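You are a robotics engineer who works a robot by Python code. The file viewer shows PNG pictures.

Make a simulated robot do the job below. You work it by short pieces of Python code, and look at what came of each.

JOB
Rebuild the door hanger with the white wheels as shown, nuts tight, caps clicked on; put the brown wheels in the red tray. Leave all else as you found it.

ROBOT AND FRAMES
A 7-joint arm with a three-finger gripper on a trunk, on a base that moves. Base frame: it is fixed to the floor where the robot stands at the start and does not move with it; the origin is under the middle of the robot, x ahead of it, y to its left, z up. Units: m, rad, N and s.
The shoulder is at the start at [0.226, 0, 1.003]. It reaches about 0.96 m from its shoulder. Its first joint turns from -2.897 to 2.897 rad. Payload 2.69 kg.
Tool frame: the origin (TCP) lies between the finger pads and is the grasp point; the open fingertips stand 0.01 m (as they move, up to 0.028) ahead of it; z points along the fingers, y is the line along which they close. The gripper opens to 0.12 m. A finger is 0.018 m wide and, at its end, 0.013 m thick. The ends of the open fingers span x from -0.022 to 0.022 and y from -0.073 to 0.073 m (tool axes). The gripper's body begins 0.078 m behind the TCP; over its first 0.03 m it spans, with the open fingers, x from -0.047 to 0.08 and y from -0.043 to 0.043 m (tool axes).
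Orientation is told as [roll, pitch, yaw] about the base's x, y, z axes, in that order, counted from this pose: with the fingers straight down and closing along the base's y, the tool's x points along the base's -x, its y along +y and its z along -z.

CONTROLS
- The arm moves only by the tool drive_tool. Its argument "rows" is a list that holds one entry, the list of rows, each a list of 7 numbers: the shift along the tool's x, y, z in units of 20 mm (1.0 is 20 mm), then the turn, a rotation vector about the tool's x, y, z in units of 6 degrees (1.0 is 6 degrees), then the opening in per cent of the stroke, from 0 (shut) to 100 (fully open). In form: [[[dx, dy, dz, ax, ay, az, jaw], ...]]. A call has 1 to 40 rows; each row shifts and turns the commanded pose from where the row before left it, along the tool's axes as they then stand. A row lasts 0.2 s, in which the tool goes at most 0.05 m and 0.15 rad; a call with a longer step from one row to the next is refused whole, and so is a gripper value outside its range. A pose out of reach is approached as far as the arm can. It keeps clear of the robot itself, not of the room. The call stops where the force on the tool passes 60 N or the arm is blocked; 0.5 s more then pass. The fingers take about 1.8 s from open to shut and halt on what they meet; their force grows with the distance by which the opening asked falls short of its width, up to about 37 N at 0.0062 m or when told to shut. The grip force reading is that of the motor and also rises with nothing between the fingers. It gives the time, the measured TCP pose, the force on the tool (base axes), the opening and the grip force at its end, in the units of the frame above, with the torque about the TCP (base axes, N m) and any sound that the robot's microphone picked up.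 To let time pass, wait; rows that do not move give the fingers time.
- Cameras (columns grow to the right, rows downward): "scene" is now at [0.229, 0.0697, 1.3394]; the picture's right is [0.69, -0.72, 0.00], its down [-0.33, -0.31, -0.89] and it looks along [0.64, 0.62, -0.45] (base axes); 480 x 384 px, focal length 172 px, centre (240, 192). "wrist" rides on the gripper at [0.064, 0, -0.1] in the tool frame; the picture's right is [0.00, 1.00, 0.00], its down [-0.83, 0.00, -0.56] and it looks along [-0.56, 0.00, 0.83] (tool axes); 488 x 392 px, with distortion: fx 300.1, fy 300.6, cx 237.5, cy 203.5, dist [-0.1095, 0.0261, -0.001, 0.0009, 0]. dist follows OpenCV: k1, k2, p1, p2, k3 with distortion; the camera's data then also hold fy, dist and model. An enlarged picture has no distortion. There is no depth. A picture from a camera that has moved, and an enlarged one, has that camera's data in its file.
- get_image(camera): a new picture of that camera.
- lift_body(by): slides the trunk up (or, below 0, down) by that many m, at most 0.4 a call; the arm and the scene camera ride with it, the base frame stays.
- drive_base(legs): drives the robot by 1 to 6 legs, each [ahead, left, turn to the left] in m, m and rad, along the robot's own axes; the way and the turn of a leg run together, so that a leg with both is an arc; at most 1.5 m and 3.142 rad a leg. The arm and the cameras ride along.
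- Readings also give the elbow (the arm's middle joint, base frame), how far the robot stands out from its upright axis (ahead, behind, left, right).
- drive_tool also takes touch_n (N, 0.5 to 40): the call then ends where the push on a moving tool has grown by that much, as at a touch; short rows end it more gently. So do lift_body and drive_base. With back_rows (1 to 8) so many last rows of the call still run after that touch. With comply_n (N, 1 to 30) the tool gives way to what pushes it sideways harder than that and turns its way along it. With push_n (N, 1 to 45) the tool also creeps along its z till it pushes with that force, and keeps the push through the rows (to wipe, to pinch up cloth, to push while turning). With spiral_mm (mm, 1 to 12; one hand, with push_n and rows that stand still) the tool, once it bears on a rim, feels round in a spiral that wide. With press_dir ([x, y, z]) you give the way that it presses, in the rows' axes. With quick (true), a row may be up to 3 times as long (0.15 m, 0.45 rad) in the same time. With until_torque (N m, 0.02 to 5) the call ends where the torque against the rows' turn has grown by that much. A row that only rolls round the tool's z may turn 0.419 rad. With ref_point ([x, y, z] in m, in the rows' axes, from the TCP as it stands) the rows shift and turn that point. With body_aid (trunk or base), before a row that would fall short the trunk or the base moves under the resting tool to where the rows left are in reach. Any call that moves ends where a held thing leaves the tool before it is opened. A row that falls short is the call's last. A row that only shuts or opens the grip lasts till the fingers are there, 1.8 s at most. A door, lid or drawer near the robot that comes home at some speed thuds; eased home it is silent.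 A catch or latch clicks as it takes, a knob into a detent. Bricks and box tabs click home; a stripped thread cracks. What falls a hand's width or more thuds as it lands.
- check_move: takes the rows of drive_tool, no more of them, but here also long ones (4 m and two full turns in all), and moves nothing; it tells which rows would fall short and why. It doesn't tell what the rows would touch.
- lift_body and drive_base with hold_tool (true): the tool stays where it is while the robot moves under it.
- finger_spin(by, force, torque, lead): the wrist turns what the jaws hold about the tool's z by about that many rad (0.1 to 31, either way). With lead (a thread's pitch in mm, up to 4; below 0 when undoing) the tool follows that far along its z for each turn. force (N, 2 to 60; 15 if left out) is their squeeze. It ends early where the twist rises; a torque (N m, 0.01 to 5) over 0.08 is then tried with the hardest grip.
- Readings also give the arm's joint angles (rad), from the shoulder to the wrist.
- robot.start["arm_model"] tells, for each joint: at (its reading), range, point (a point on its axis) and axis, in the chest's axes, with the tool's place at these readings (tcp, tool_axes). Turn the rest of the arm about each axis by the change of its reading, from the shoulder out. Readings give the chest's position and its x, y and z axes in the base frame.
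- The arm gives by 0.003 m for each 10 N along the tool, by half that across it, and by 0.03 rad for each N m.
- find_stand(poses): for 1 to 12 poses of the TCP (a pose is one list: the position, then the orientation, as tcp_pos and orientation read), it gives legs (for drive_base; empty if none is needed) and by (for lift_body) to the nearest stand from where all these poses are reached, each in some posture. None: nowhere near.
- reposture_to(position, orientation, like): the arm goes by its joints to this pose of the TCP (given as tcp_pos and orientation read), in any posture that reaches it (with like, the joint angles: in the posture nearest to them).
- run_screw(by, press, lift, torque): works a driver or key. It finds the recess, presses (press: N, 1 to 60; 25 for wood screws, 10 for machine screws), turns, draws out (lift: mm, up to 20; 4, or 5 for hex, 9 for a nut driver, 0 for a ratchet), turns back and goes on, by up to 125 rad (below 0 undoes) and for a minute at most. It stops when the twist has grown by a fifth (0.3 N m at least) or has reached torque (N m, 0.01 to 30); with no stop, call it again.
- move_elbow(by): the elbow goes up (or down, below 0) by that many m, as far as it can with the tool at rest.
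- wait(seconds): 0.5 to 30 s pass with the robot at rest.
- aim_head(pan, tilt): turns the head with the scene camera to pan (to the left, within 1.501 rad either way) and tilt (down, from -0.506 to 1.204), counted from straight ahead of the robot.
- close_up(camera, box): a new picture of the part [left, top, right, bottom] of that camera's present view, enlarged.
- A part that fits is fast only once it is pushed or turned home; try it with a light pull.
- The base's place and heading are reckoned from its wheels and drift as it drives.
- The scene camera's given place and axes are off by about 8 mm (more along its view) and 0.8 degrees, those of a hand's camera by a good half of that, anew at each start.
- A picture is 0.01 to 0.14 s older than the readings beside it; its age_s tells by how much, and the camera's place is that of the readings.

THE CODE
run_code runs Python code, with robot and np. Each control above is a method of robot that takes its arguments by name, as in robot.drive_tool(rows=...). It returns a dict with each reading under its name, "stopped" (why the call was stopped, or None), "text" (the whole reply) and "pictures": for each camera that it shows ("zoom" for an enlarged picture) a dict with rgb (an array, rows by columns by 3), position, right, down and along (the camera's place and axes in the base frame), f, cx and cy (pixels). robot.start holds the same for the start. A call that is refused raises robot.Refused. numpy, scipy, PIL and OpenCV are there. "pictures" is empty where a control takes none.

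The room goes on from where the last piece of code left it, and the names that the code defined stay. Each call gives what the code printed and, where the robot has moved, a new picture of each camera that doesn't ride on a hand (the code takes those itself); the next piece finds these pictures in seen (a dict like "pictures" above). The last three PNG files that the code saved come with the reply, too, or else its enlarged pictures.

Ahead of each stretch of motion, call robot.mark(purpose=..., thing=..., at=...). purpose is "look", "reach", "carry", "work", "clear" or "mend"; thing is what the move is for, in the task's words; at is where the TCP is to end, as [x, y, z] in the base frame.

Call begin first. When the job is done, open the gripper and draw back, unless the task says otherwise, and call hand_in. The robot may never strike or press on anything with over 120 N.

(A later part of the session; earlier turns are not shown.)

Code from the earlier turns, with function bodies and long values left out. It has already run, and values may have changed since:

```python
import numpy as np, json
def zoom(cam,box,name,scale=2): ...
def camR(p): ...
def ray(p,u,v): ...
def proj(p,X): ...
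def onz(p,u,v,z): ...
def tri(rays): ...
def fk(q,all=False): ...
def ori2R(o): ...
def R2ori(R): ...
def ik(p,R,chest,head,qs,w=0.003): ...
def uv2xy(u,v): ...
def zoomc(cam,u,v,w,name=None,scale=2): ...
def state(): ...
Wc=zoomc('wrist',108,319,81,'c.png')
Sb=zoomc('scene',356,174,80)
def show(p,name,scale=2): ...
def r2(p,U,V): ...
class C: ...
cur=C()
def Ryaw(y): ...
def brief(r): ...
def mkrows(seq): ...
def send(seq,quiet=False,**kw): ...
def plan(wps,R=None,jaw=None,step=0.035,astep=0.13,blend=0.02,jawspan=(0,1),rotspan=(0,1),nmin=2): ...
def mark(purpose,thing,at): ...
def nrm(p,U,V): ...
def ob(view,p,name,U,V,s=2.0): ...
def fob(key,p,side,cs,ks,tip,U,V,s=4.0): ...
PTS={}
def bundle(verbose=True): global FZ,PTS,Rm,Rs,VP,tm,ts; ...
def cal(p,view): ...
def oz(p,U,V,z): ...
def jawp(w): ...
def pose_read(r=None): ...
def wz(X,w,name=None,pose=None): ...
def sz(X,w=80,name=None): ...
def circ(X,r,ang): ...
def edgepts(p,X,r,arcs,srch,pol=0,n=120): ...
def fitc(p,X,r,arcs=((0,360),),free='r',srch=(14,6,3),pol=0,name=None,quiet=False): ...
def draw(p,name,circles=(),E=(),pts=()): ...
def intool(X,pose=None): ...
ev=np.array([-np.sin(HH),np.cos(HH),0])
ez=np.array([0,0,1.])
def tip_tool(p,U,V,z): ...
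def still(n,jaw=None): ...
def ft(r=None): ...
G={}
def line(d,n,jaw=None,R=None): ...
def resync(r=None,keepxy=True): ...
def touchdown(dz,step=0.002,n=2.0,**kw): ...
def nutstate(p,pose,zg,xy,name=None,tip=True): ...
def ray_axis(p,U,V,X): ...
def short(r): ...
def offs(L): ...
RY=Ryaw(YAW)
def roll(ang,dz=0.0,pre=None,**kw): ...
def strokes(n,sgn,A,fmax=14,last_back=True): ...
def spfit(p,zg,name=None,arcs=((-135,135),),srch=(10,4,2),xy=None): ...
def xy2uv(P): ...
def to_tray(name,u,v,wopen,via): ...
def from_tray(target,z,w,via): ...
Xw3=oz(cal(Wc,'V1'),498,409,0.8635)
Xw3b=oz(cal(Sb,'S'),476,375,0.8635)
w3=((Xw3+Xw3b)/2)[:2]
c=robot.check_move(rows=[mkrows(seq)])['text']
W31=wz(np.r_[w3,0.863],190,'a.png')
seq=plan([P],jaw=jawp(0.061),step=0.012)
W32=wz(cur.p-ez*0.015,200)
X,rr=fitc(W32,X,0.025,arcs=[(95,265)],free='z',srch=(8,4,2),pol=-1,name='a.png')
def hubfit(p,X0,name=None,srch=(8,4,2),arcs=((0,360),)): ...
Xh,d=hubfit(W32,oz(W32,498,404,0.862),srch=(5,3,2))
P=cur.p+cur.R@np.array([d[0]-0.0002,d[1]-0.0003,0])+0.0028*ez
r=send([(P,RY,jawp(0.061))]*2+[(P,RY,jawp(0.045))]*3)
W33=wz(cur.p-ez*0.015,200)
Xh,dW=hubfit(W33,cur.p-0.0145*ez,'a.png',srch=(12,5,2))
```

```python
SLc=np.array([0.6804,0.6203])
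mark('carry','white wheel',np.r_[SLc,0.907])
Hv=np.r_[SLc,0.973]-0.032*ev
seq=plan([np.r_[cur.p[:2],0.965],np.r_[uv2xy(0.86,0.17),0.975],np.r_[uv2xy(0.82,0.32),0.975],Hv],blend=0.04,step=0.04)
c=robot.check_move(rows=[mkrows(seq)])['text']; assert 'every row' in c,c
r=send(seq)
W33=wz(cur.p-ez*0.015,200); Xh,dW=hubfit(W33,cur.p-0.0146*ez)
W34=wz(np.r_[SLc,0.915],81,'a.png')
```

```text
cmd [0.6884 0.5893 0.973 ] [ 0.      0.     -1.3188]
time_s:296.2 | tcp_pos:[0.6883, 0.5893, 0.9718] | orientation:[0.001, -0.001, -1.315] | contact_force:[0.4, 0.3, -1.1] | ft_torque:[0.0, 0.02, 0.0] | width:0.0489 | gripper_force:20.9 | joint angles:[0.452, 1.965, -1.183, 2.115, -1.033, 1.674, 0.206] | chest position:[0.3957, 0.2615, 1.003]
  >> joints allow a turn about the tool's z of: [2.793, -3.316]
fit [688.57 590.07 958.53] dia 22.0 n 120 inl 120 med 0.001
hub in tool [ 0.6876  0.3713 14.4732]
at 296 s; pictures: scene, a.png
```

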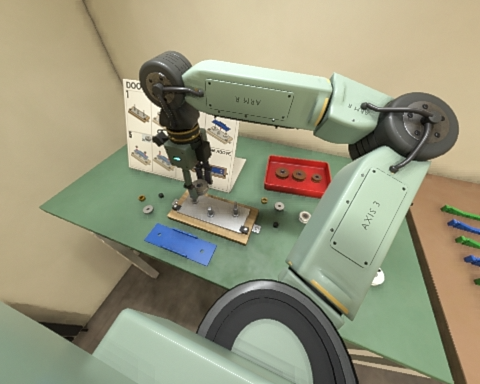

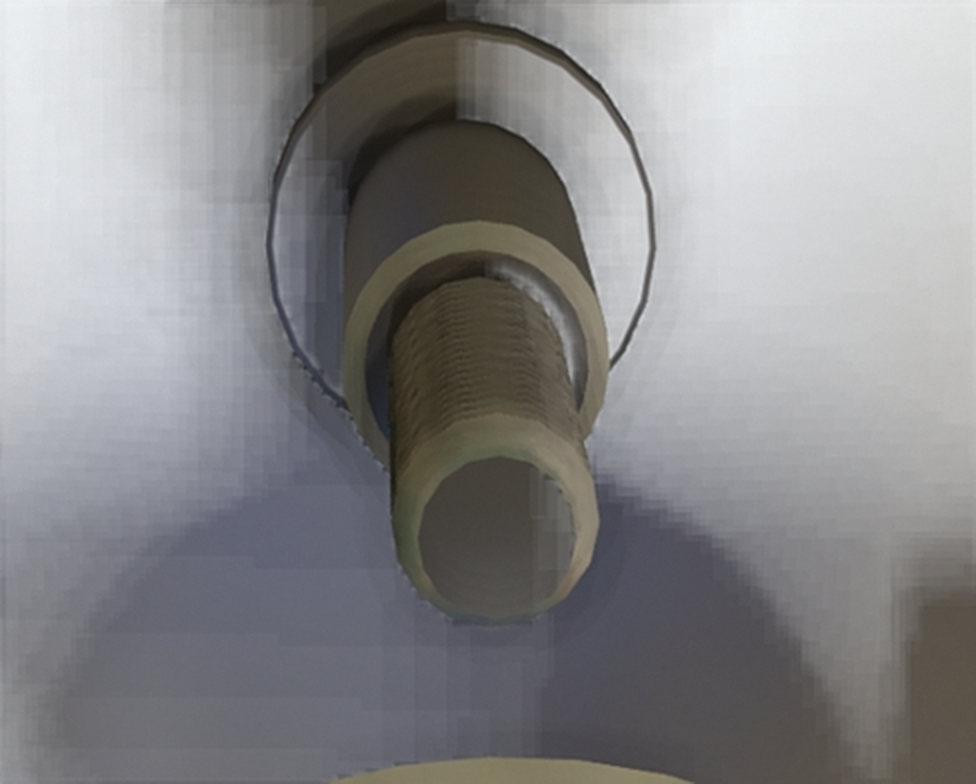

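```python
Xt,rr=fitc(W34,oz(W34,496,537,0.934),0.00297,free='r',srch=(4,2),pol=1,name='a.png'); print('tip',intool(Xt)*1000)
Xs,rr=fitc(W34,np.r_[Xt[:2],0.904],0.006,arcs=[(-80,80)],free='r',srch=(8,4,2),pol=-1); print('shoulder',intool(Xs)*1000)
Xc,rr=fitc(W34,oz(W34,460,238,0.877),0.0098,arcs=[(-110,110)],free='r',srch=(5,3,2),pol=-1,name='b.png'); print('collar',intool(Xc)*1000)
```

```text
fit [680.5 619.4 934. ] dia 5.96 n 99 inl 99 med 0.017
tip [31.1044 -0.1276 39.    ]
fit [680.48 619.37 904.  ] dia 12.05 n 49 inl 48 med 0.018
shoulder [31.0736 -0.1513 69.    ]
fit [680.3  619.77 877.  ] dia 19.48 n 59 inl 49 med 0.053
collar [31.5142 -0.2268 96.    ]
at 296 s; pictures: a.png, b.png
```

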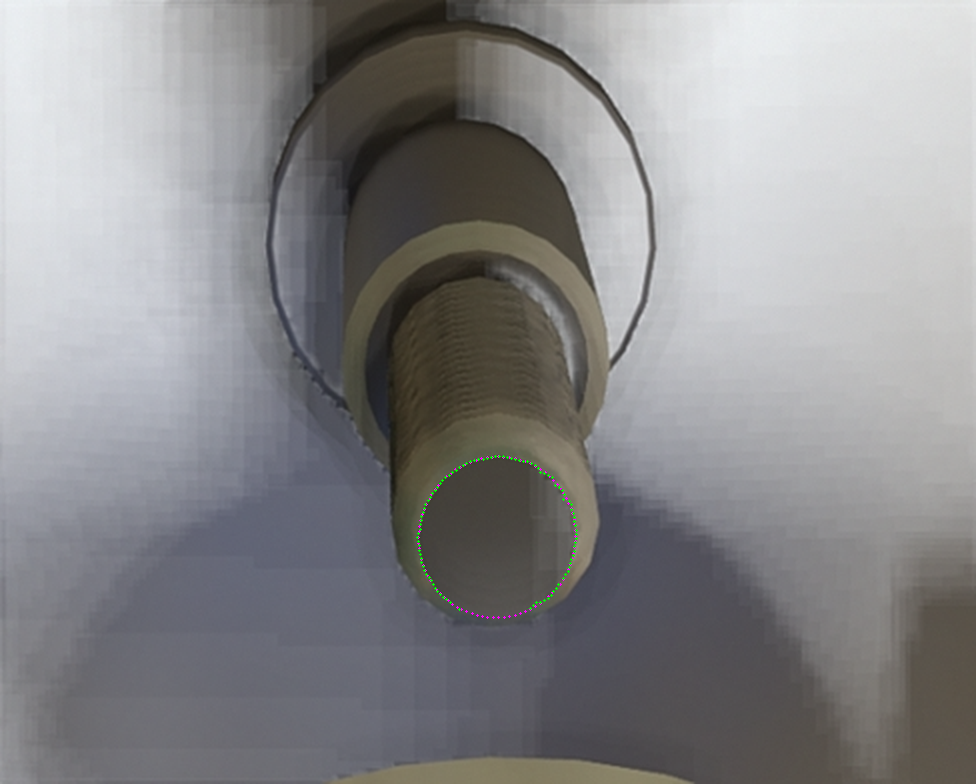

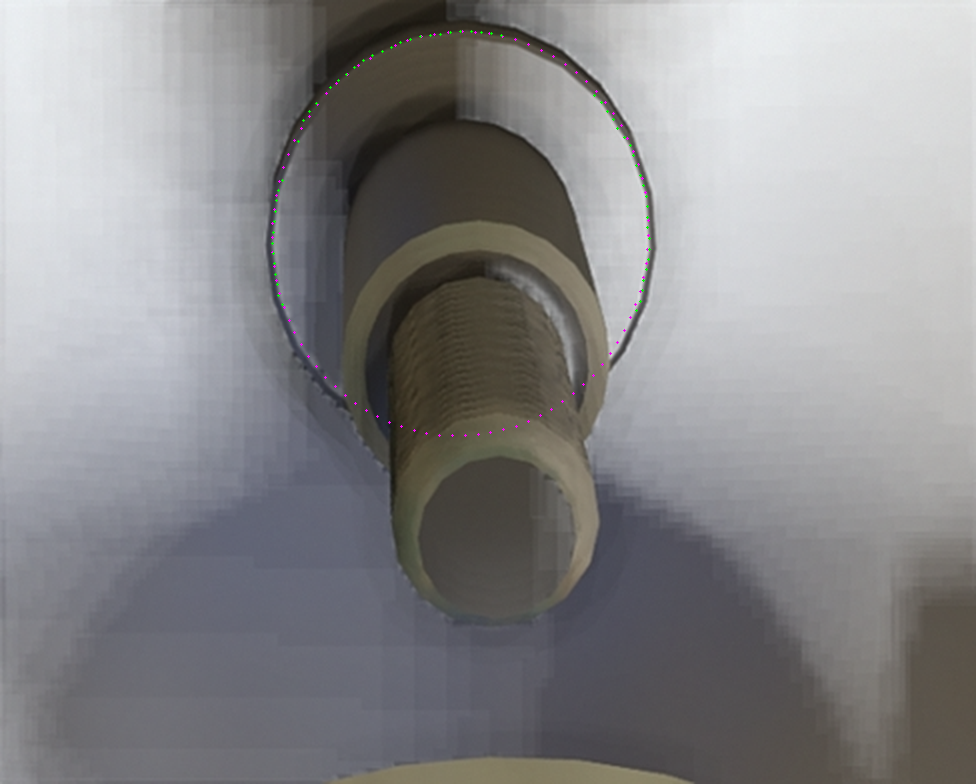

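```python
def chain(*segs):
    """concatenate plans; each seg is a dict of plan arguments"""
    sv=(cur.p.copy(),cur.R.copy(),cur.jaw); seq=[]
    for s in segs:
        q=plan(**s); seq+=q; cur.p,cur.R,cur.jaw=q[-1][0].copy(),q[-1][1].copy(),q[-1][2]
    cur.p,cur.R,cur.jaw=sv; return seq
dt=intool(Xt)
P=cur.p+cur.R@np.r_[dt[:2]-dW[:2],0]
r=send(chain(dict(wps=[P-0.002*ez],step=0.015),dict(wps=[np.r_[P[:2],0.9395]],step=0.012)),quiet=True); print(short(r))
W35=wz(cur.p-ez*0.012,100)
Xh,dW=hubfit(W35,cur.p-0.0146*ez,arcs=[(-150,150)])
show(W35,'a.png')
```

```text
t298.1 p[0.6792, 0.6193, 0.9398] yaw-1.315 F[-0.3, 0.1, -0.2] T[0.0, -0.03, -0.02] w0.0489 g20.9 q7 0.271  []
fit [680.49 619.35 924.83] dia 22.0 n 100 inl 100 med 0.001
hub in tool [ 0.6447  0.3528 14.6719]
at 298 s; pictures: scene, a.png
```

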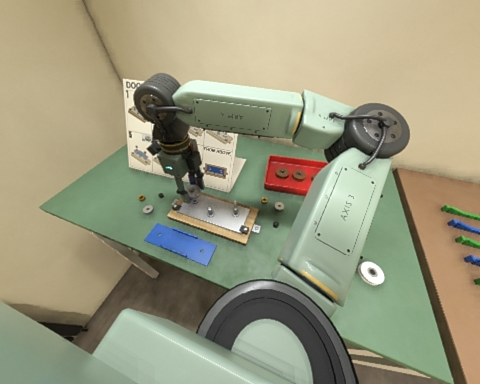

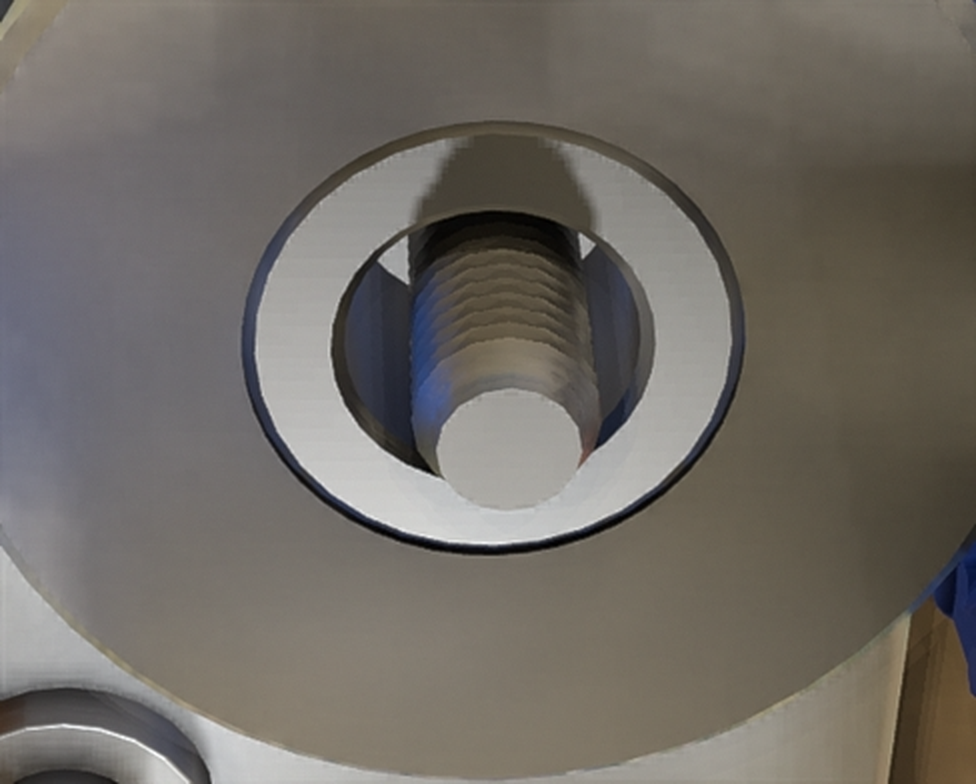

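```python
Xt,rr=fitc(W35,oz(W35,510,448,0.934),0.00297,free='r',arcs=[(-110,110)],srch=(4,2),pol=-1); dt=intool(Xt); print('tip',dt*1000,'minus bore',(dt-dW)[:2]*1000)
c=np.clip((dt-dW)[:2]*[0.6,1],-0.001,0.001)
P=cur.p+cur.R@np.r_[c,0]
seq=[(P-ez*z,RY,cur.jaw) for z in np.cumsum([0.001,0.002,0.002,0.002,0.003,0.004,0.004,0.004,0.004,0.003,0.002,0.002,0.002,0.002])]
r=send(seq,touch_n=5)
if r['stopped']: resync(r)
W36=wz(cur.p-ez*0.012,200,'a.png')
```

```text
fit [680.67 619.99 934.  ] dia 5.91 n 73 inl 73 med 0.022
tip [1.2146 0.6821 5.5   ] minus bore [0.57   0.3294]
cmd [0.6805 0.6191 0.9025] [ 0.      0.     -1.3188]
time_s:301.3 | tcp_pos:[0.6795, 0.6177, 0.9083] | orientation:[0.001, 0.001, -1.315] | contact_force:[-0.5, -0.1, 0.6] | ft_torque:[-0.02, 0.02, 0.0] | width:0.0489 | gripper_force:21.0 | joint angles:[0.342, 1.862, -1.318, 2.142, -1.192, 1.618, 0.283] | chest position:[0.3956, 0.2615, 1.0027]
  >> joints allow a turn about the tool's z of: [2.793, -3.316]
  >> stopped in row 13: the force on the tool changed by as much as was asked; the commanded pose now lies on the row's line, as far along as the tool got
  STOPPED: stopped in row 13: the force on the tool changed by as much as was asked; the commanded pose now lies on the row's line, as far along as the tool got
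at 301 s; pictures: scene, a.png
```

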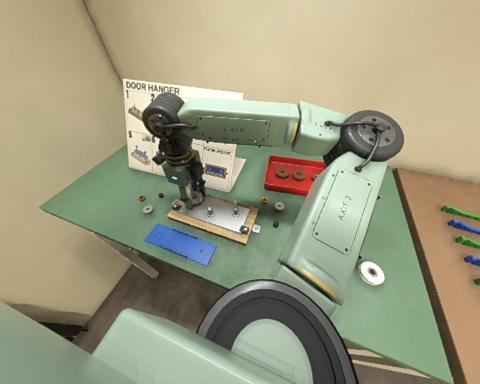

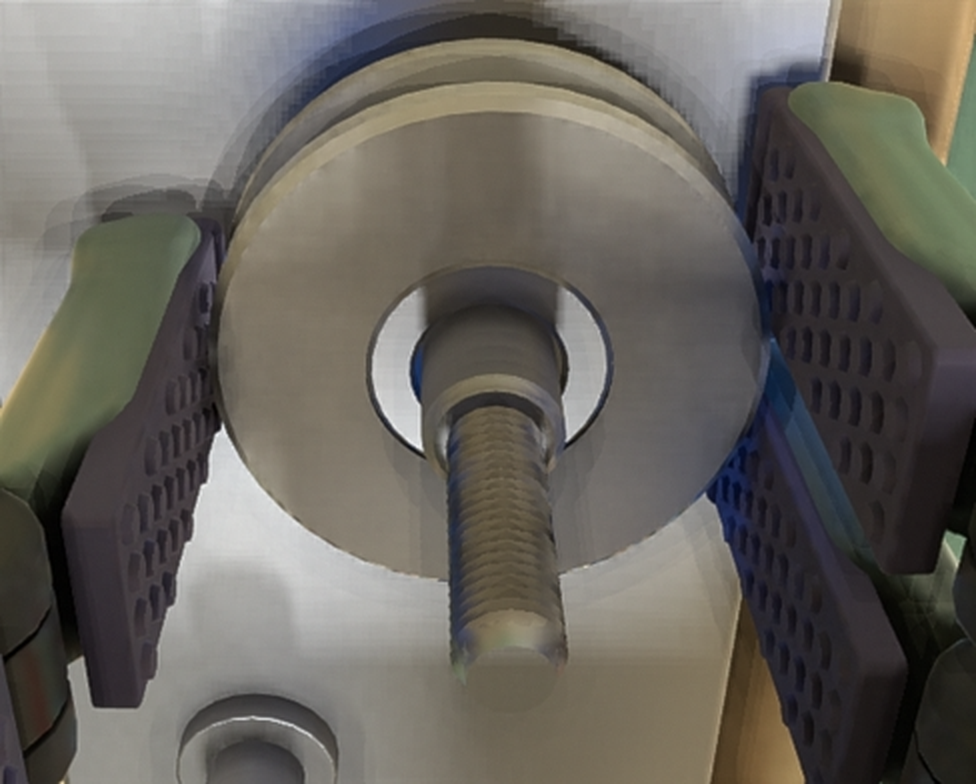

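```python
mark('clear','white wheel',np.r_[SLc,0.97])
r=send(still(1,jawp(0.060)),quiet=True)
w2=PTS['w2'][:2]
mark('reach','small white wheel',np.r_[w2,0.878])
seq=plan([np.r_[cur.p[:2],0.982],np.r_[uv2xy(0.85,0.22),0.982],np.r_[w2,0.96],np.r_[w2,0.902]],blend=0.03,jaw=jawp(0.048),jawspan=(0.25,0.7),step=0.04)
c=robot.check_move(rows=[mkrows(seq)])['text']; assert 'every row' in c,c
r=send(seq)
W37=wz(np.r_[w2,0.863],150)
Xh,d=hubfit(W37,np.r_[w2,0.863],'a.png',srch=(22,8,3,2))
```

```text
cmd [0.8331 0.3194 0.902 ] [ 0.      0.     -1.3188]
time_s:304.9 | tcp_pos:[0.8334, 0.3202, 0.9037] | orientation:[0.001, 0.001, -1.315] | contact_force:[-0.2, 0.6, -0.2] | ft_torque:[0.03, -0.01, 0.02] | width:0.0477 | gripper_force:0.0 | joint angles:[1.339, 1.761, -1.239, 2.269, -1.211, 1.695, -0.579] | chest position:[0.3956, 0.2615, 1.0028]
  >> joints allow a turn about the tool's z of: [1.396, -2.443]
fit [833.13 318.52 862.33] dia 22.0 n 120 inl 120 med 0.004
hub in tool [-0.863  -0.1554 39.6676]
at 305 s; pictures: scene, a.png
```

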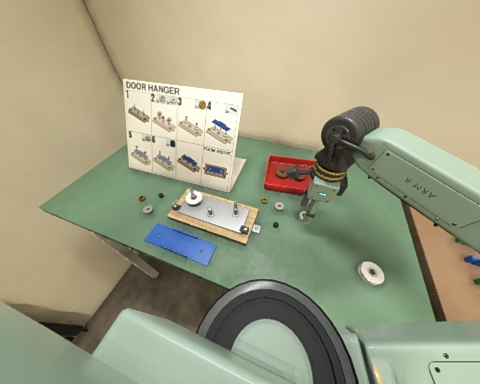

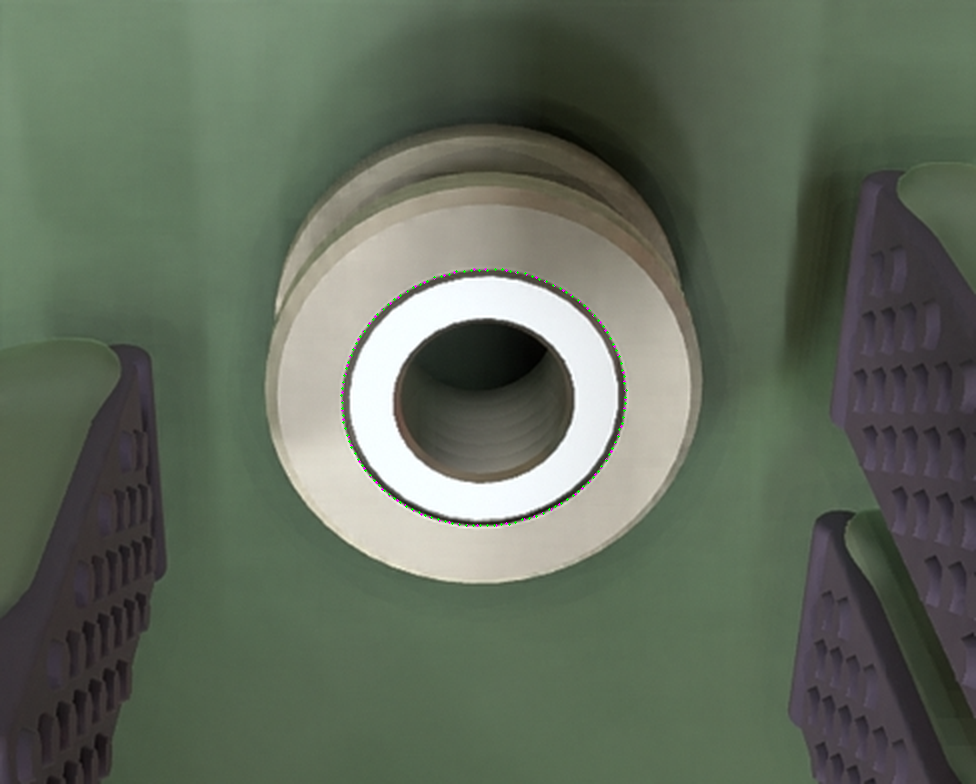

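```python
P=Xh+cur.R@np.array([-0.0004,-0.0004,-0.0152])
r=send(plan([P],jaw=jawp(0.045),step=0.012)+[(P,RY,jawp(0.045))]+[(P,RY,jawp(0.029))]*2,quiet=True); print(short(r))
assert abs(r['width']-0.0333)<0.002
SM=np.array([0.6724,0.5476])
mark('carry','small white wheel',np.r_[SM,0.908])
Hv=np.r_[SM,0.945]-0.026*ev
seq=plan([np.r_[cur.p[:2],0.96],np.r_[uv2xy(0.83,0.22),0.978],Hv+[0,0,0.033],Hv],blend=0.025,step=0.04)
c=robot.check_move(rows=[mkrows(seq)])['text']; assert 'every row' in c,c
r=send(seq)
W33=wz(cur.p-ez*0.015,150); Xh,dW=hubfit(W33,cur.p-0.015*ez,'b.png',srch=(12,5,2))
W38=wz(np.r_[SM,0.895],81,'a.png')
```

```text
t307.1 p[0.8327, 0.3186, 0.8791] yaw-1.316 F[0.4, -0.6, 0.6] T[-0.01, -0.01, -0.02] w0.0335 g21.1 q7 -0.578  []
cmd [0.6789 0.5224 0.945 ] [ 0.      0.     -1.3188]
time_s:309.7 | tcp_pos:[0.6777, 0.5231, 0.9444] | orientation:[0.003, -0.001, -1.316] | contact_force:[0.1, -0.1, -0.1] | ft_torque:[0.04, 0.0, -0.02] | width:0.0335 | gripper_force:21.2 | joint angles:[0.651, 1.922, -1.122, 2.328, -1.014, 1.632, 0.213] | chest position:[0.3957, 0.2614, 1.0029]
  >> joints allow a turn about the tool's z of: [2.793, -3.316]
fit [679.04 523.44 930.38] dia 22.0 n 120 inl 120 med 0.002
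hub in tool [ 0.9423  0.4064 14.6216]
at 310 s; pictures: scene, b.png, a.png
```

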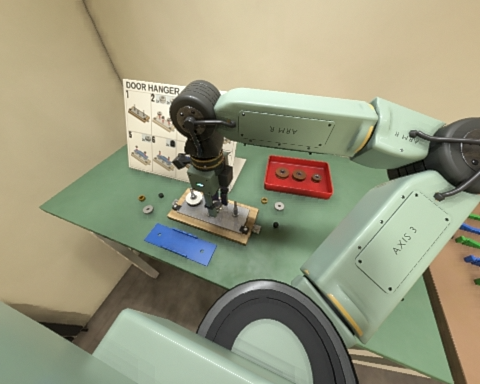

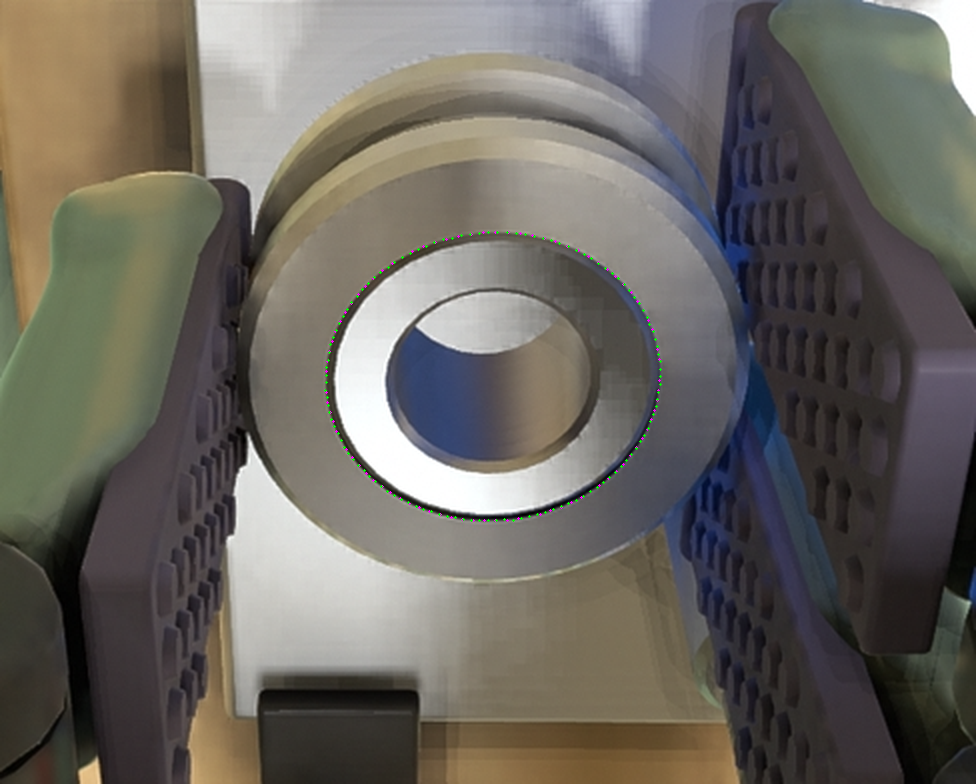

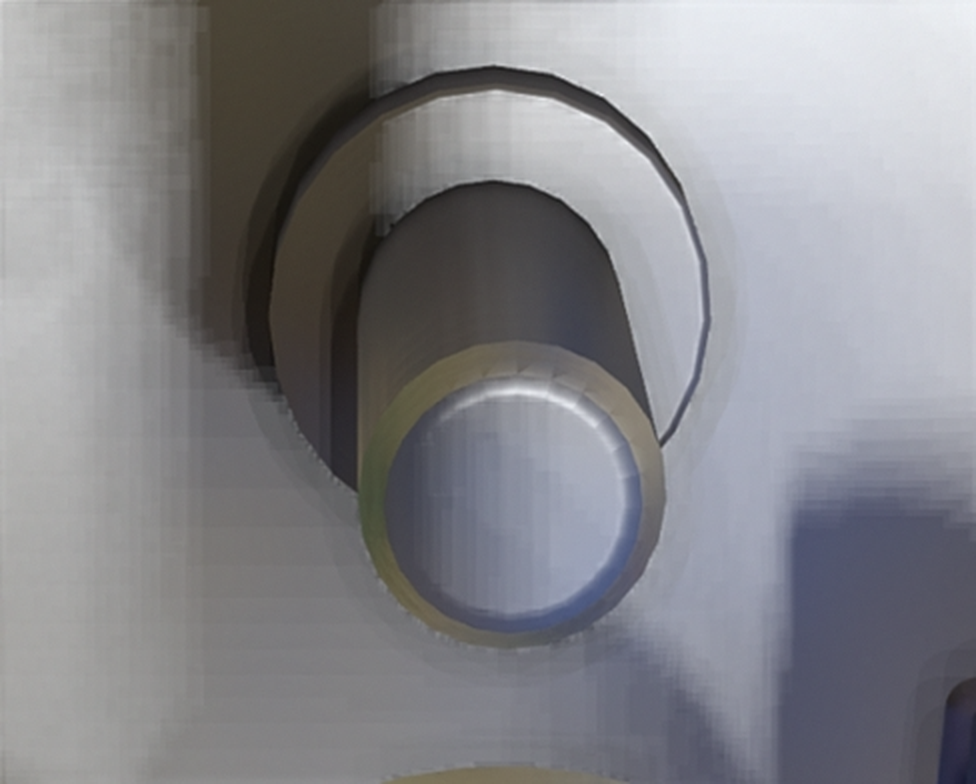

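```python
Xs,rr=fitc(W38,oz(W38,512,495,0.9045),0.006,free='z',srch=(5,3,2),name='a.png'); ds=intool(Xs); print('axle',ds*1000)
Xs2,rr=fitc(W38,oz(W38,512,495,0.9045),0.006,free='r',srch=(5,3,2)); ds2=intool(Xs2); print('axle',ds2*1000)
dd=(ds+ds2)/2
assert np.abs(ds-ds2)[:2].max()<0.0008
P=cur.p+cur.R@np.r_[dd[:2]-dW[:2],0]
r=send(plan([np.r_[P[:2],0.9405]],step=0.012),quiet=True); print(short(r))
P=cur.p.copy()
seq=[(P-ez*z,RY,cur.jaw) for z in np.cumsum([0.002,0.002,0.002,0.002,0.003,0.004,0.004,0.004,0.004,0.003,0.002,0.002,0.002,0.002])]
r=send(seq,touch_n=5)
if r['stopped']: resync(r)
W39=wz(cur.p-ez*0.015,160,'b.png')
```

```text
fit [673.46 546.5  904.28] dia 12.0 n 116 inl 115 med 0.018
axle [24.6676  0.7479 40.7154]
fit [673.43 546.56 904.5 ] dia 11.98 n 116 inl 115 med 0.018
axle [24.7324  0.7387 40.5   ]
t311.0 p[0.6722, 0.5456, 0.9409] yaw-1.316 F[0.3, -0.2, -0.3] T[-0.03, -0.04, 0.0] w0.0335 g21.2 q7 0.239  []
cmd [0.6733 0.5455 0.9025] [ 0.      0.     -1.3188]
time_s:314.1 | tcp_pos:[0.6729, 0.5464, 0.9085] | orientation:[0.003, 0.001, -1.316] | contact_force:[-0.1, 1.3, 0.5] | ft_torque:[0.03, 0.01, -0.02] | width:0.0335 | gripper_force:21.4 | joint angles:[0.572, 1.916, -1.246, 2.34, -1.103, 1.552, 0.258] | chest position:[0.3956, 0.2614, 1.0029]
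  >> joints allow a turn about the tool's z of: [2.793, -3.316]
  >> stopped in row 13: the force on the tool changed by as much as was asked; the commanded pose now lies on the row's line, as far along as the tool got
  STOPPED: stopped in row 13: the force on the tool changed by as much as was asked; the commanded pose now lies on the row's line, as far along as the tool got
at 314 s; pictures: scene, a.png, b.png
```

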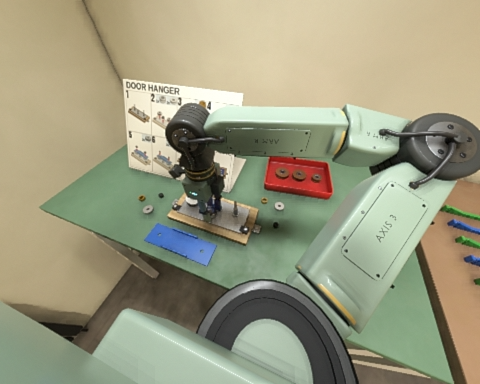

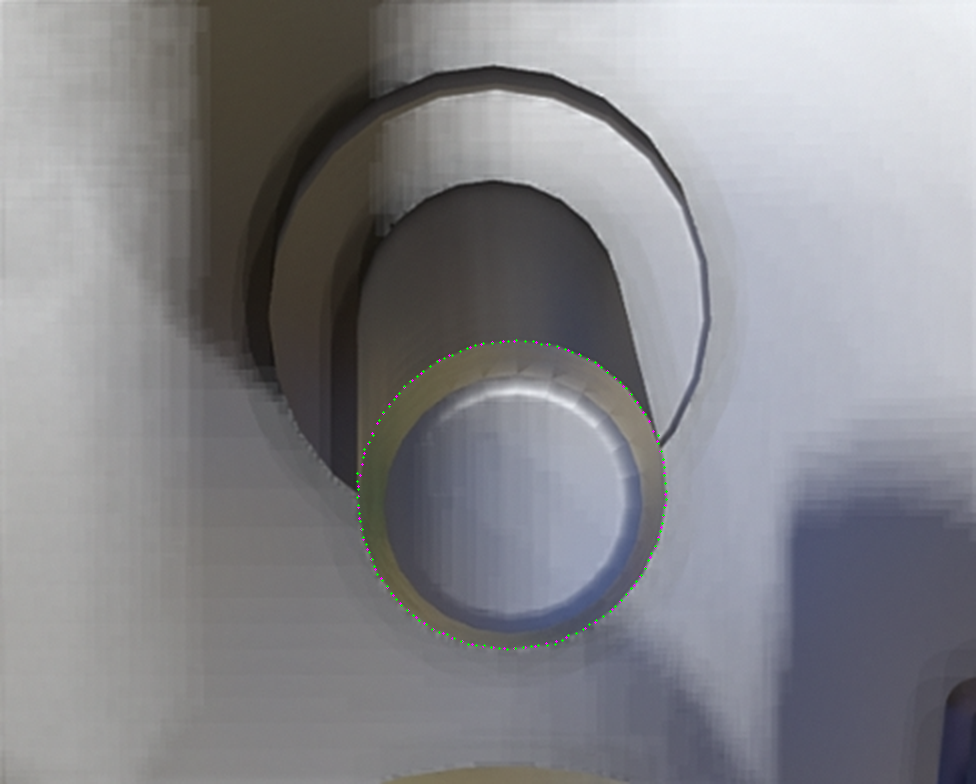

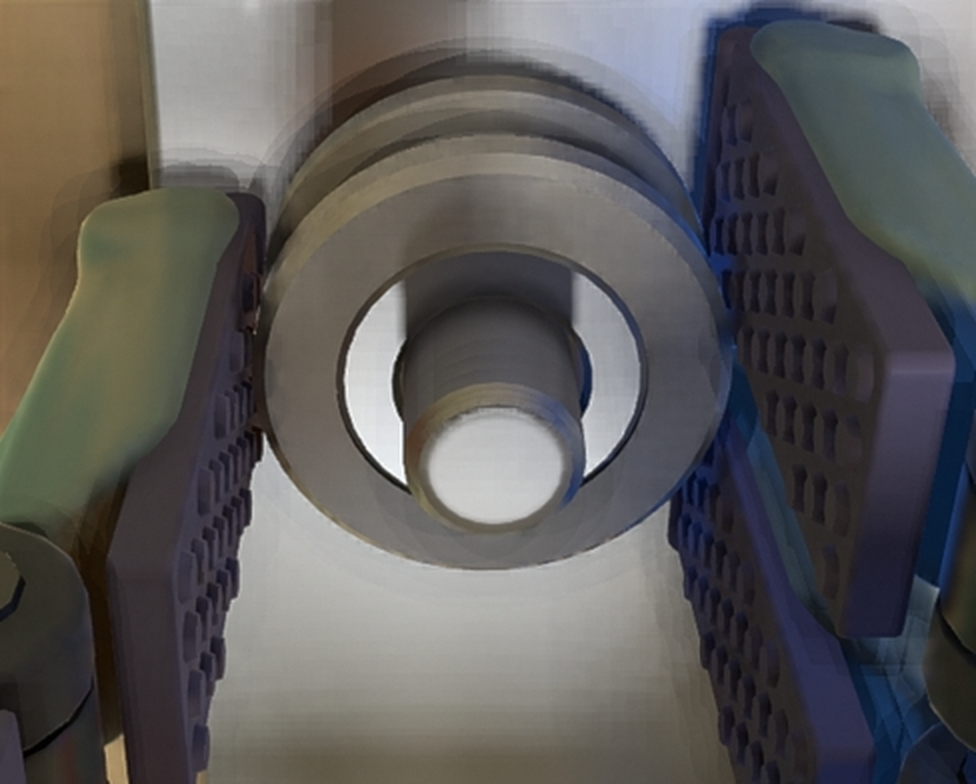

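```python
mark('clear','small white wheel',np.r_[SM,0.97])
r=send(still(1,jawp(0.044)),quiet=True)
w1=PTS['w1'][:2]
mark('reach','near white wheel',np.r_[w1,0.878])
seq=plan([np.r_[cur.p[:2],0.98],np.r_[uv2xy(0.83,0.18),0.98],np.r_[w1,0.96],np.r_[w1,0.903]],blend=0.028,jaw=jawp(0.064),jawspan=(0.25,0.7),step=0.04)
c=robot.check_move(rows=[mkrows(seq)])['text']; assert 'every row' in c,c
r=send(seq); print(r['elbow'])
W37=wz(np.r_[w1,0.863],190)
Xh,d=hubfit(W37,np.r_[w1,0.863],'a.png',srch=(22,8,3,2))
```

```text
cmd [0.7726 0.1301 0.903 ] [ 0.      0.     -1.3188]
time_s:318.5 | tcp_pos:[0.7723, 0.1302, 0.902] | orientation:[0.001, -0.001, -1.314] | contact_force:[0.6, -0.1, -0.3] | ft_torque:[-0.01, 0.0, 0.0] | width:0.0641 | gripper_force:0.1 | joint angles:[1.995, 1.789, -1.223, 2.332, -1.175, 1.66, -1.171] | chest position:[0.3955, 0.2609, 1.0026]
  >> joints allow a turn about the tool's z of: [0.698, -1.92]
[0.4685, -0.0621, 1.0923]
fit [775.94 116.81 834.99] dia 22.0 n 48 inl 30 med 0.08
hub in tool [-13.7373  -0.1404  68.008 ]
at 319 s; pictures: scene, a.png
```

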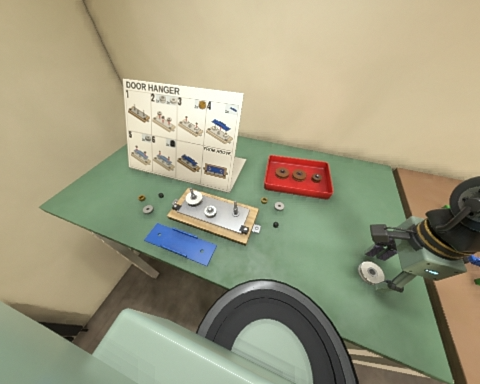

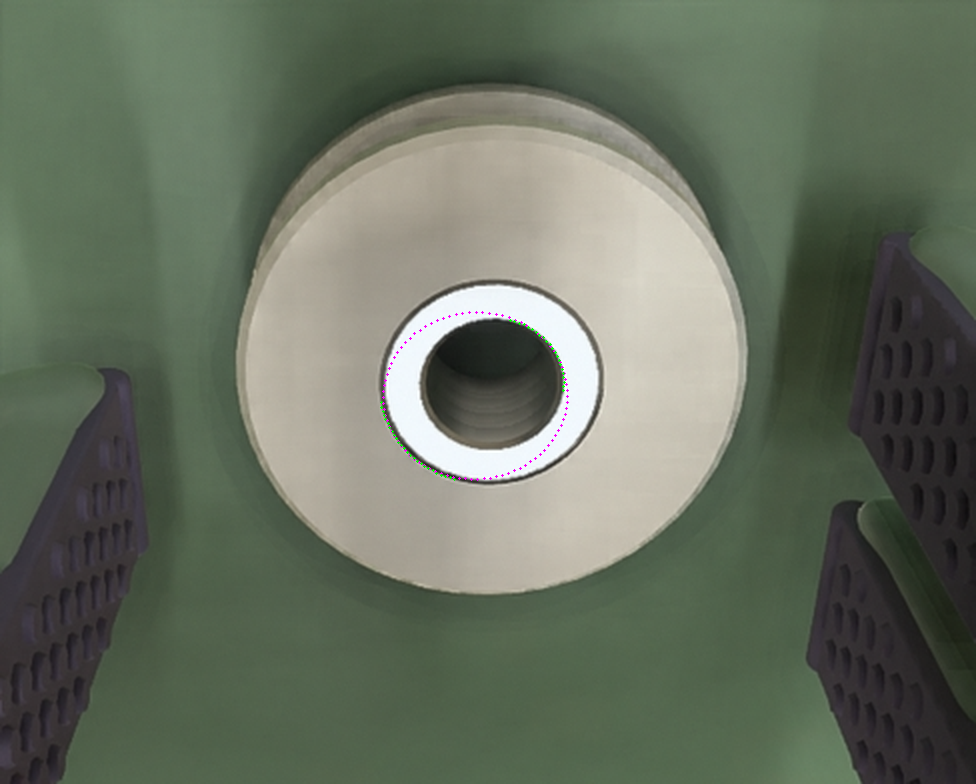

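```python
Xh,d=hubfit(W37,oz(W37,491,381,0.863),srch=(4,2))
assert abs(Xh[2]-0.863)<0.003
P=Xh+cur.R@np.array([-0.0005,-0.0004,-0.0148])
r=send(plan([P],jaw=jawp(0.060),step=0.012)+[(P,RY,jawp(0.060))]+[(P,RY,jawp(0.045))]*2,quiet=True); print(short(r))
assert abs(r['width']-0.0492)<0.002
SRc=np.array([0.7142,0.4875])
mark('carry','white wheel',np.r_[SRc,0.908])
Hv=np.r_[SRc,0.973]-0.032*ev
seq=plan([np.r_[cur.p[:2],0.96],np.r_[uv2xy(0.825,0.14),0.974],Hv],blend=0.04,step=0.04)
c=robot.check_move(rows=[mkrows(seq)])['text']; assert 'every row' in c,c
r=send(seq)
W33=wz(cur.p-ez*0.015,200); Xh,dW=hubfit(W33,cur.p-0.0146*ez,'b.png')
W34=wz(np.r_[SRc,0.915],81,'a.png')
```

```text
fit [772.67 132.   864.17] dia 22.0 n 120 inl 120 med 0.005
hub in tool [ 1.7875  0.48   38.8298]
t320.6 p[0.7732, 0.1326, 0.8791] yaw-1.314 F[0.3, 0.0, -0.1] T[0.02, -0.04, -0.06] w0.0493 g20.8 q7 -1.155  []
cmd [0.7222 0.4565 0.973 ] [ 0.      0.     -1.3188]
time_s:323.5 | tcp_pos:[0.7204, 0.4567, 0.9717] | orientation:[0.001, -0.002, -1.314] | contact_force:[0.6, -0.7, -0.8] | ft_torque:[0.0, -0.02, -0.04] | width:0.0493 | gripper_force:19.9 | joint angles:[0.96, 1.963, -1.033, 2.323, -0.925, 1.656, -0.063] | chest position:[0.3955, 0.2608, 1.0025]
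  >> joints allow a turn about the tool's z of: [3.142, -3.142]
fit [722.35 456.45 957.71] dia 22.0 n 120 inl 120 med 0.005
hub in tool [-0.1029  0.151  15.2881]
at 323 s; pictures: scene, b.png, a.png
```

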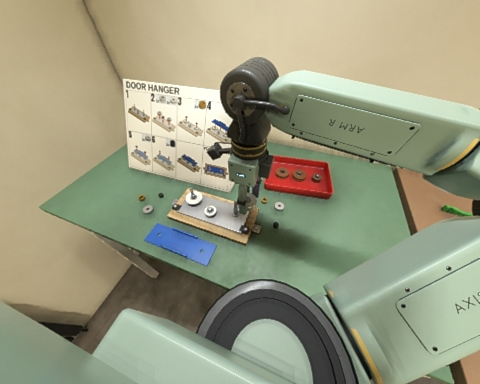

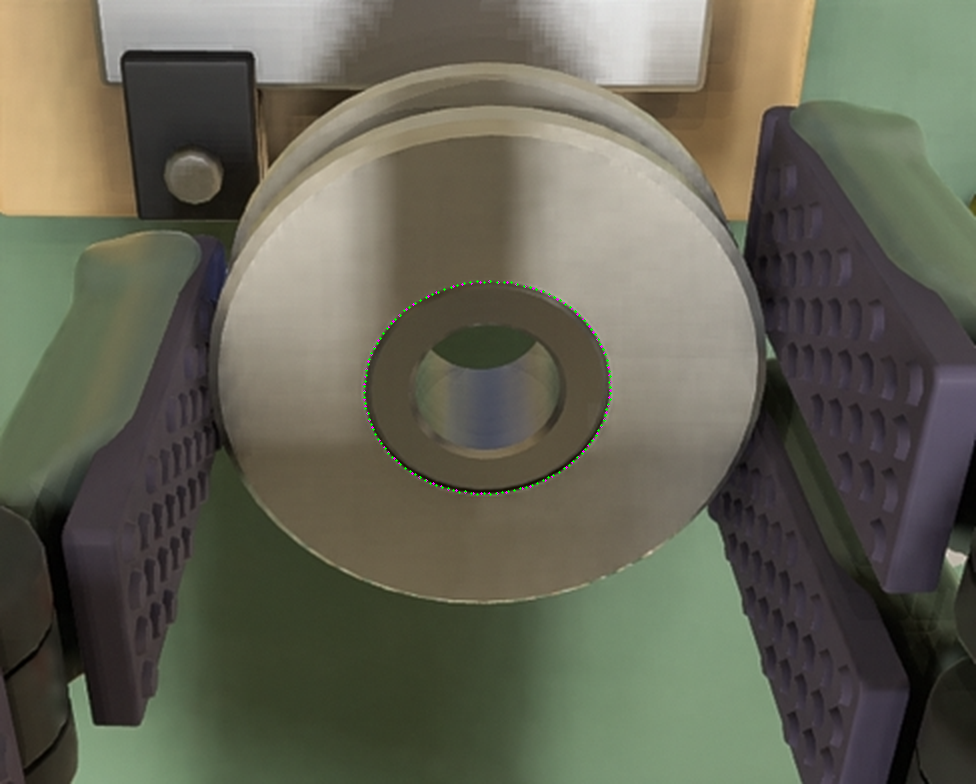

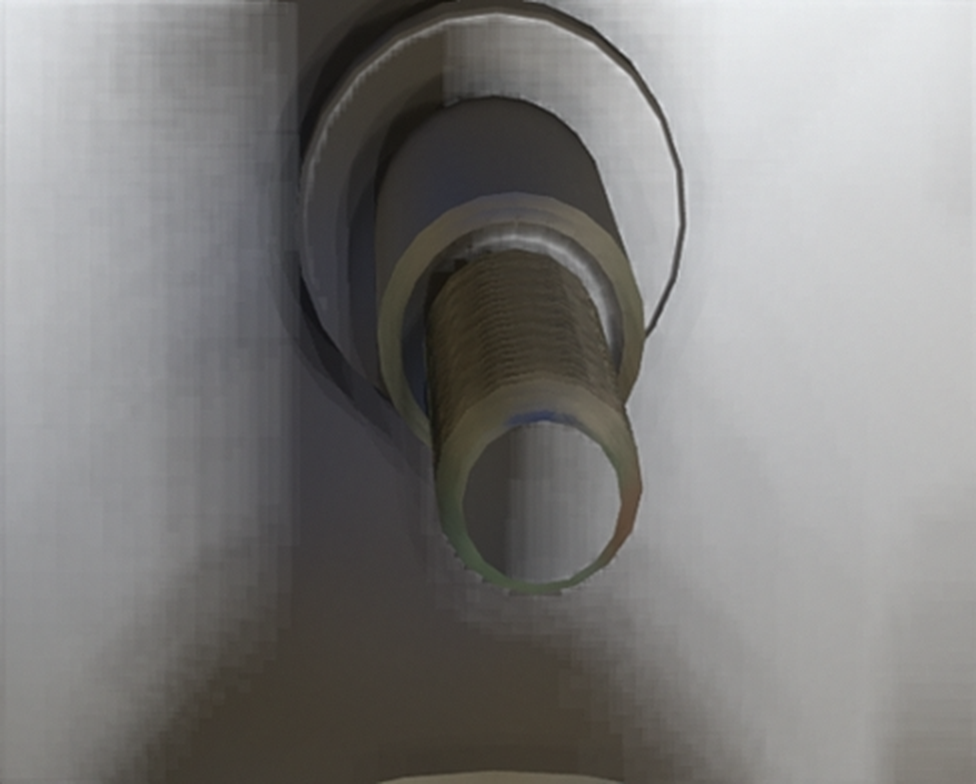

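```python
Xt,rr=fitc(W34,oz(W34,541,502,0.934),0.00297,free='r',srch=(3,2)); dt=intool(Xt); print('tip',dt*1000)
Xs,rr=fitc(W34,np.r_[Xt[:2],0.904],0.006,arcs=[(-80,80)],free='r',srch=(6,3,2),pol=-1); print('shoulder',intool(Xs)*1000)
assert np.abs(intool(Xs)-dt)[:2].max()<0.0008
P=cur.p+cur.R@np.r_[dt[:2]-dW[:2],0]
r=send(chain(dict(wps=[P-0.002*ez],step=0.015),dict(wps=[np.r_[P[:2],0.940]],step=0.012)),quiet=True); print(short(r))
W35=wz(cur.p-ez*0.012,100)
Xh,dW=hubfit(W35,cur.p-0.0152*ez,arcs=[(-150,150)])
Xt,rr=fitc(W35,np.r_[Xh[:2],0.934],0.00297,free='r',arcs=[(-110,110)],srch=(14,6,3,2),pol=-1,name='a.png'); dt=intool(Xt); print('tip',dt*1000,'minus bore',(dt-dW)[:2]*1000)
```

```text
fit [715.57 488.25 934.  ] dia 5.94 n 118 inl 118 med 0.018
tip [32.3839  1.516  39.    ]
fit [715.53 488.11 904.  ] dia 12.04 n 46 inl 46 med 0.019
shoulder [32.2606  1.4399 69.    ]
t325.4 p[0.7141, 0.4883, 0.9409] yaw-1.314 F[-0.2, 0.3, 0.2] T[0.03, -0.03, -0.02] w0.0493 g20.4 q7 0.042  []
fit [715.57 488.25 924.6 ] dia 22.0 n 100 inl 100 med 0.021
hub in tool [-0.1049  0.1429 15.404 ]
fit [714.91 489.12 934.  ] dia 6.54 n 44 inl 40 med 0.055
tip [ 0.9033 -0.2704  6.    ] minus bore [ 1.0082 -0.4132]
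at 325 s; pictures: scene, a.png
```

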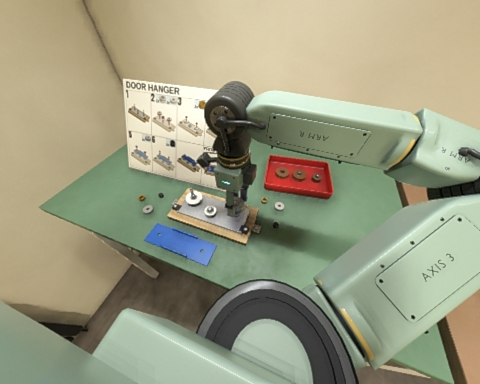

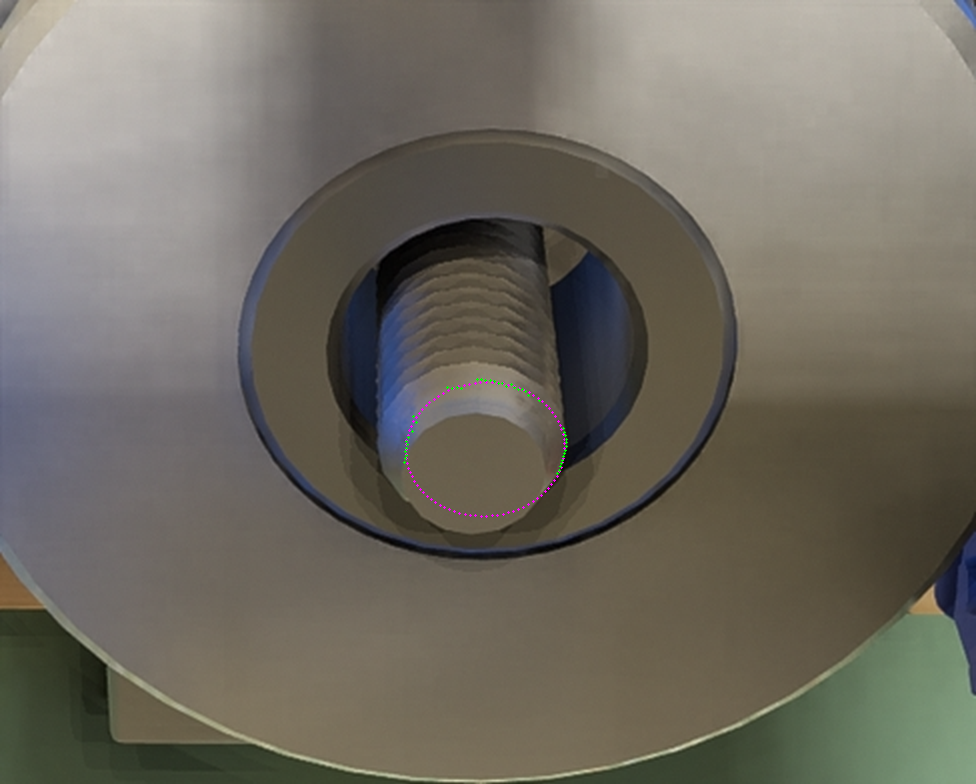

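```python
Xt,rr=fitc(W35,oz(W35,476,473,0.934),0.00297,free='r',srch=(3,2)); dt=intool(Xt); print('tip',dt*1000,'minus bore',(dt-dW)[:2]*1000)
c=np.clip((dt-dW)[:2]*[0.7,1],-0.0012,0.0012)
P=cur.p+cur.R@np.r_[c,0]
seq=[(P-ez*z,RY,cur.jaw) for z in np.cumsum([0.001,0.002,0.002,0.002,0.003,0.004,0.004,0.004,0.004,0.003,0.002,0.002,0.002,0.002])]
r=send(seq,touch_n=5)
if r['stopped']: resync(r)
W36=wz(cur.p-ez*0.012,200,'a.png')
```

```text
fit [714.78 487.86 934.  ] dia 5.94 n 113 inl 112 med 0.019
tip [-0.2868 -0.717   6.    ] minus bore [-0.1819 -0.8599]
cmd [0.7146 0.488  0.903 ] [ 0.      0.     -1.3188]
time_s:328.6 | tcp_pos:[0.714, 0.4881, 0.9089] | orientation:[0.001, -0.001, -1.314] | contact_force:[0.1, -0.1, 0.1] | ft_torque:[-0.01, -0.03, -0.02] | width:0.0493 | gripper_force:20.1 | joint angles:[0.822, 1.897, -1.208, 2.386, -1.091, 1.569, 0.059] | chest position:[0.3955, 0.2609, 1.0024]
  >> joints allow a turn about the tool's z of: [2.967, -3.142]
  >> stopped in row 13: the force on the tool changed by as much as was asked; the commanded pose now lies on the row's line, as far along as the tool got
  STOPPED: stopped in row 13: the force on the tool changed by as much as was asked; the commanded pose now lies on the row's line, as far along as the tool got
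at 329 s; pictures: scene, a.png
```

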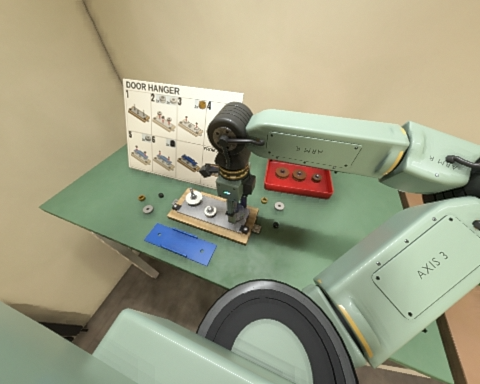

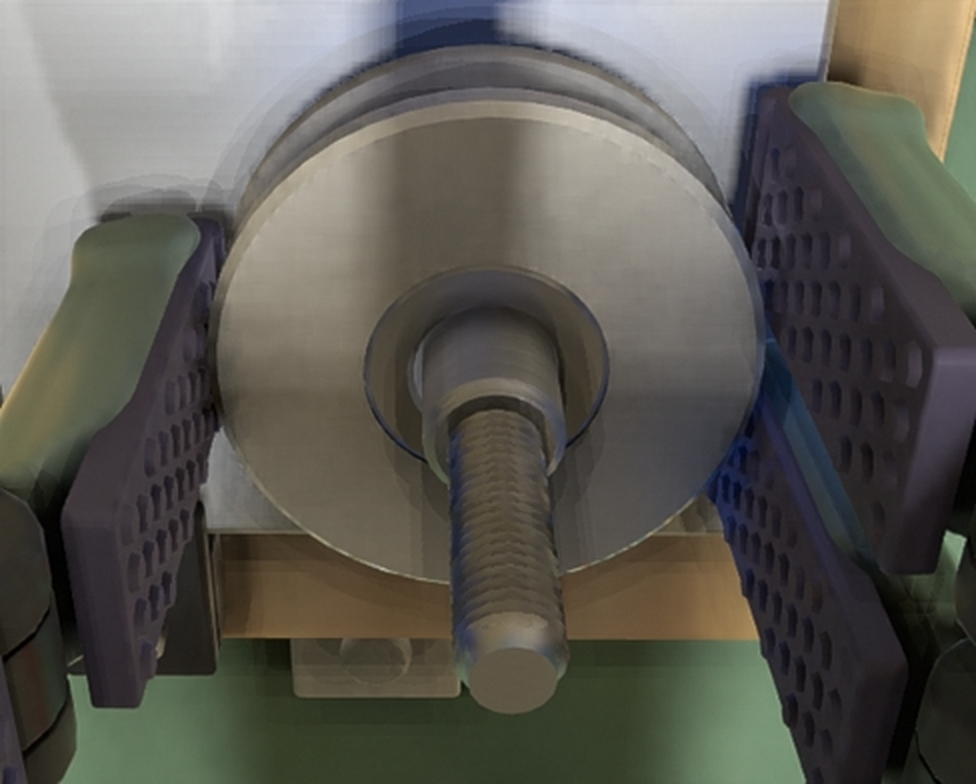

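```python
mark('clear','white wheel',np.r_[SRc,0.97])
r=send(still(1,jawp(0.060)),quiet=True)
T=G['spR_park'].copy(); T[2]=0.8792
mark('reach','right spacer',T)
seq=plan([np.r_[cur.p[:2],0.98],np.r_[T[:2],0.97],T],blend=0.025,jaw=jawp(0.032),jawspan=(0.25,0.7),step=0.033)
r=send(seq)
W40=wz(cur.p-ez*0.02,130); X=spfit(W40,cur.p[2]-0.0205,'a.png',srch=(14,6,2))
```

```text
cmd [0.8183 0.4498 0.8792] [ 0.      0.     -1.3188]
time_s:332.1 | tcp_pos:[0.8175, 0.4504, 0.8796] | orientation:[0.001, -0.002, -1.314] | contact_force:[-0.5, 0.0, -0.5] | ft_torque:[0.0, 0.0, -0.01] | width:0.0318 | gripper_force:0.0 | joint angles:[0.941, 1.754, -1.323, 2.227, -1.278, 1.651, -0.243] | chest position:[0.3955, 0.2609, 1.0025]
  >> joints allow a turn about the tool's z of: [3.316, -2.793]
fit [820.6  449.06 855.8 ] dia 20.0 n 66 inl 59 med 0.05
spacer in tool [-1.3298  2.0246 23.4023]
at 332 s; pictures: scene, a.png
```

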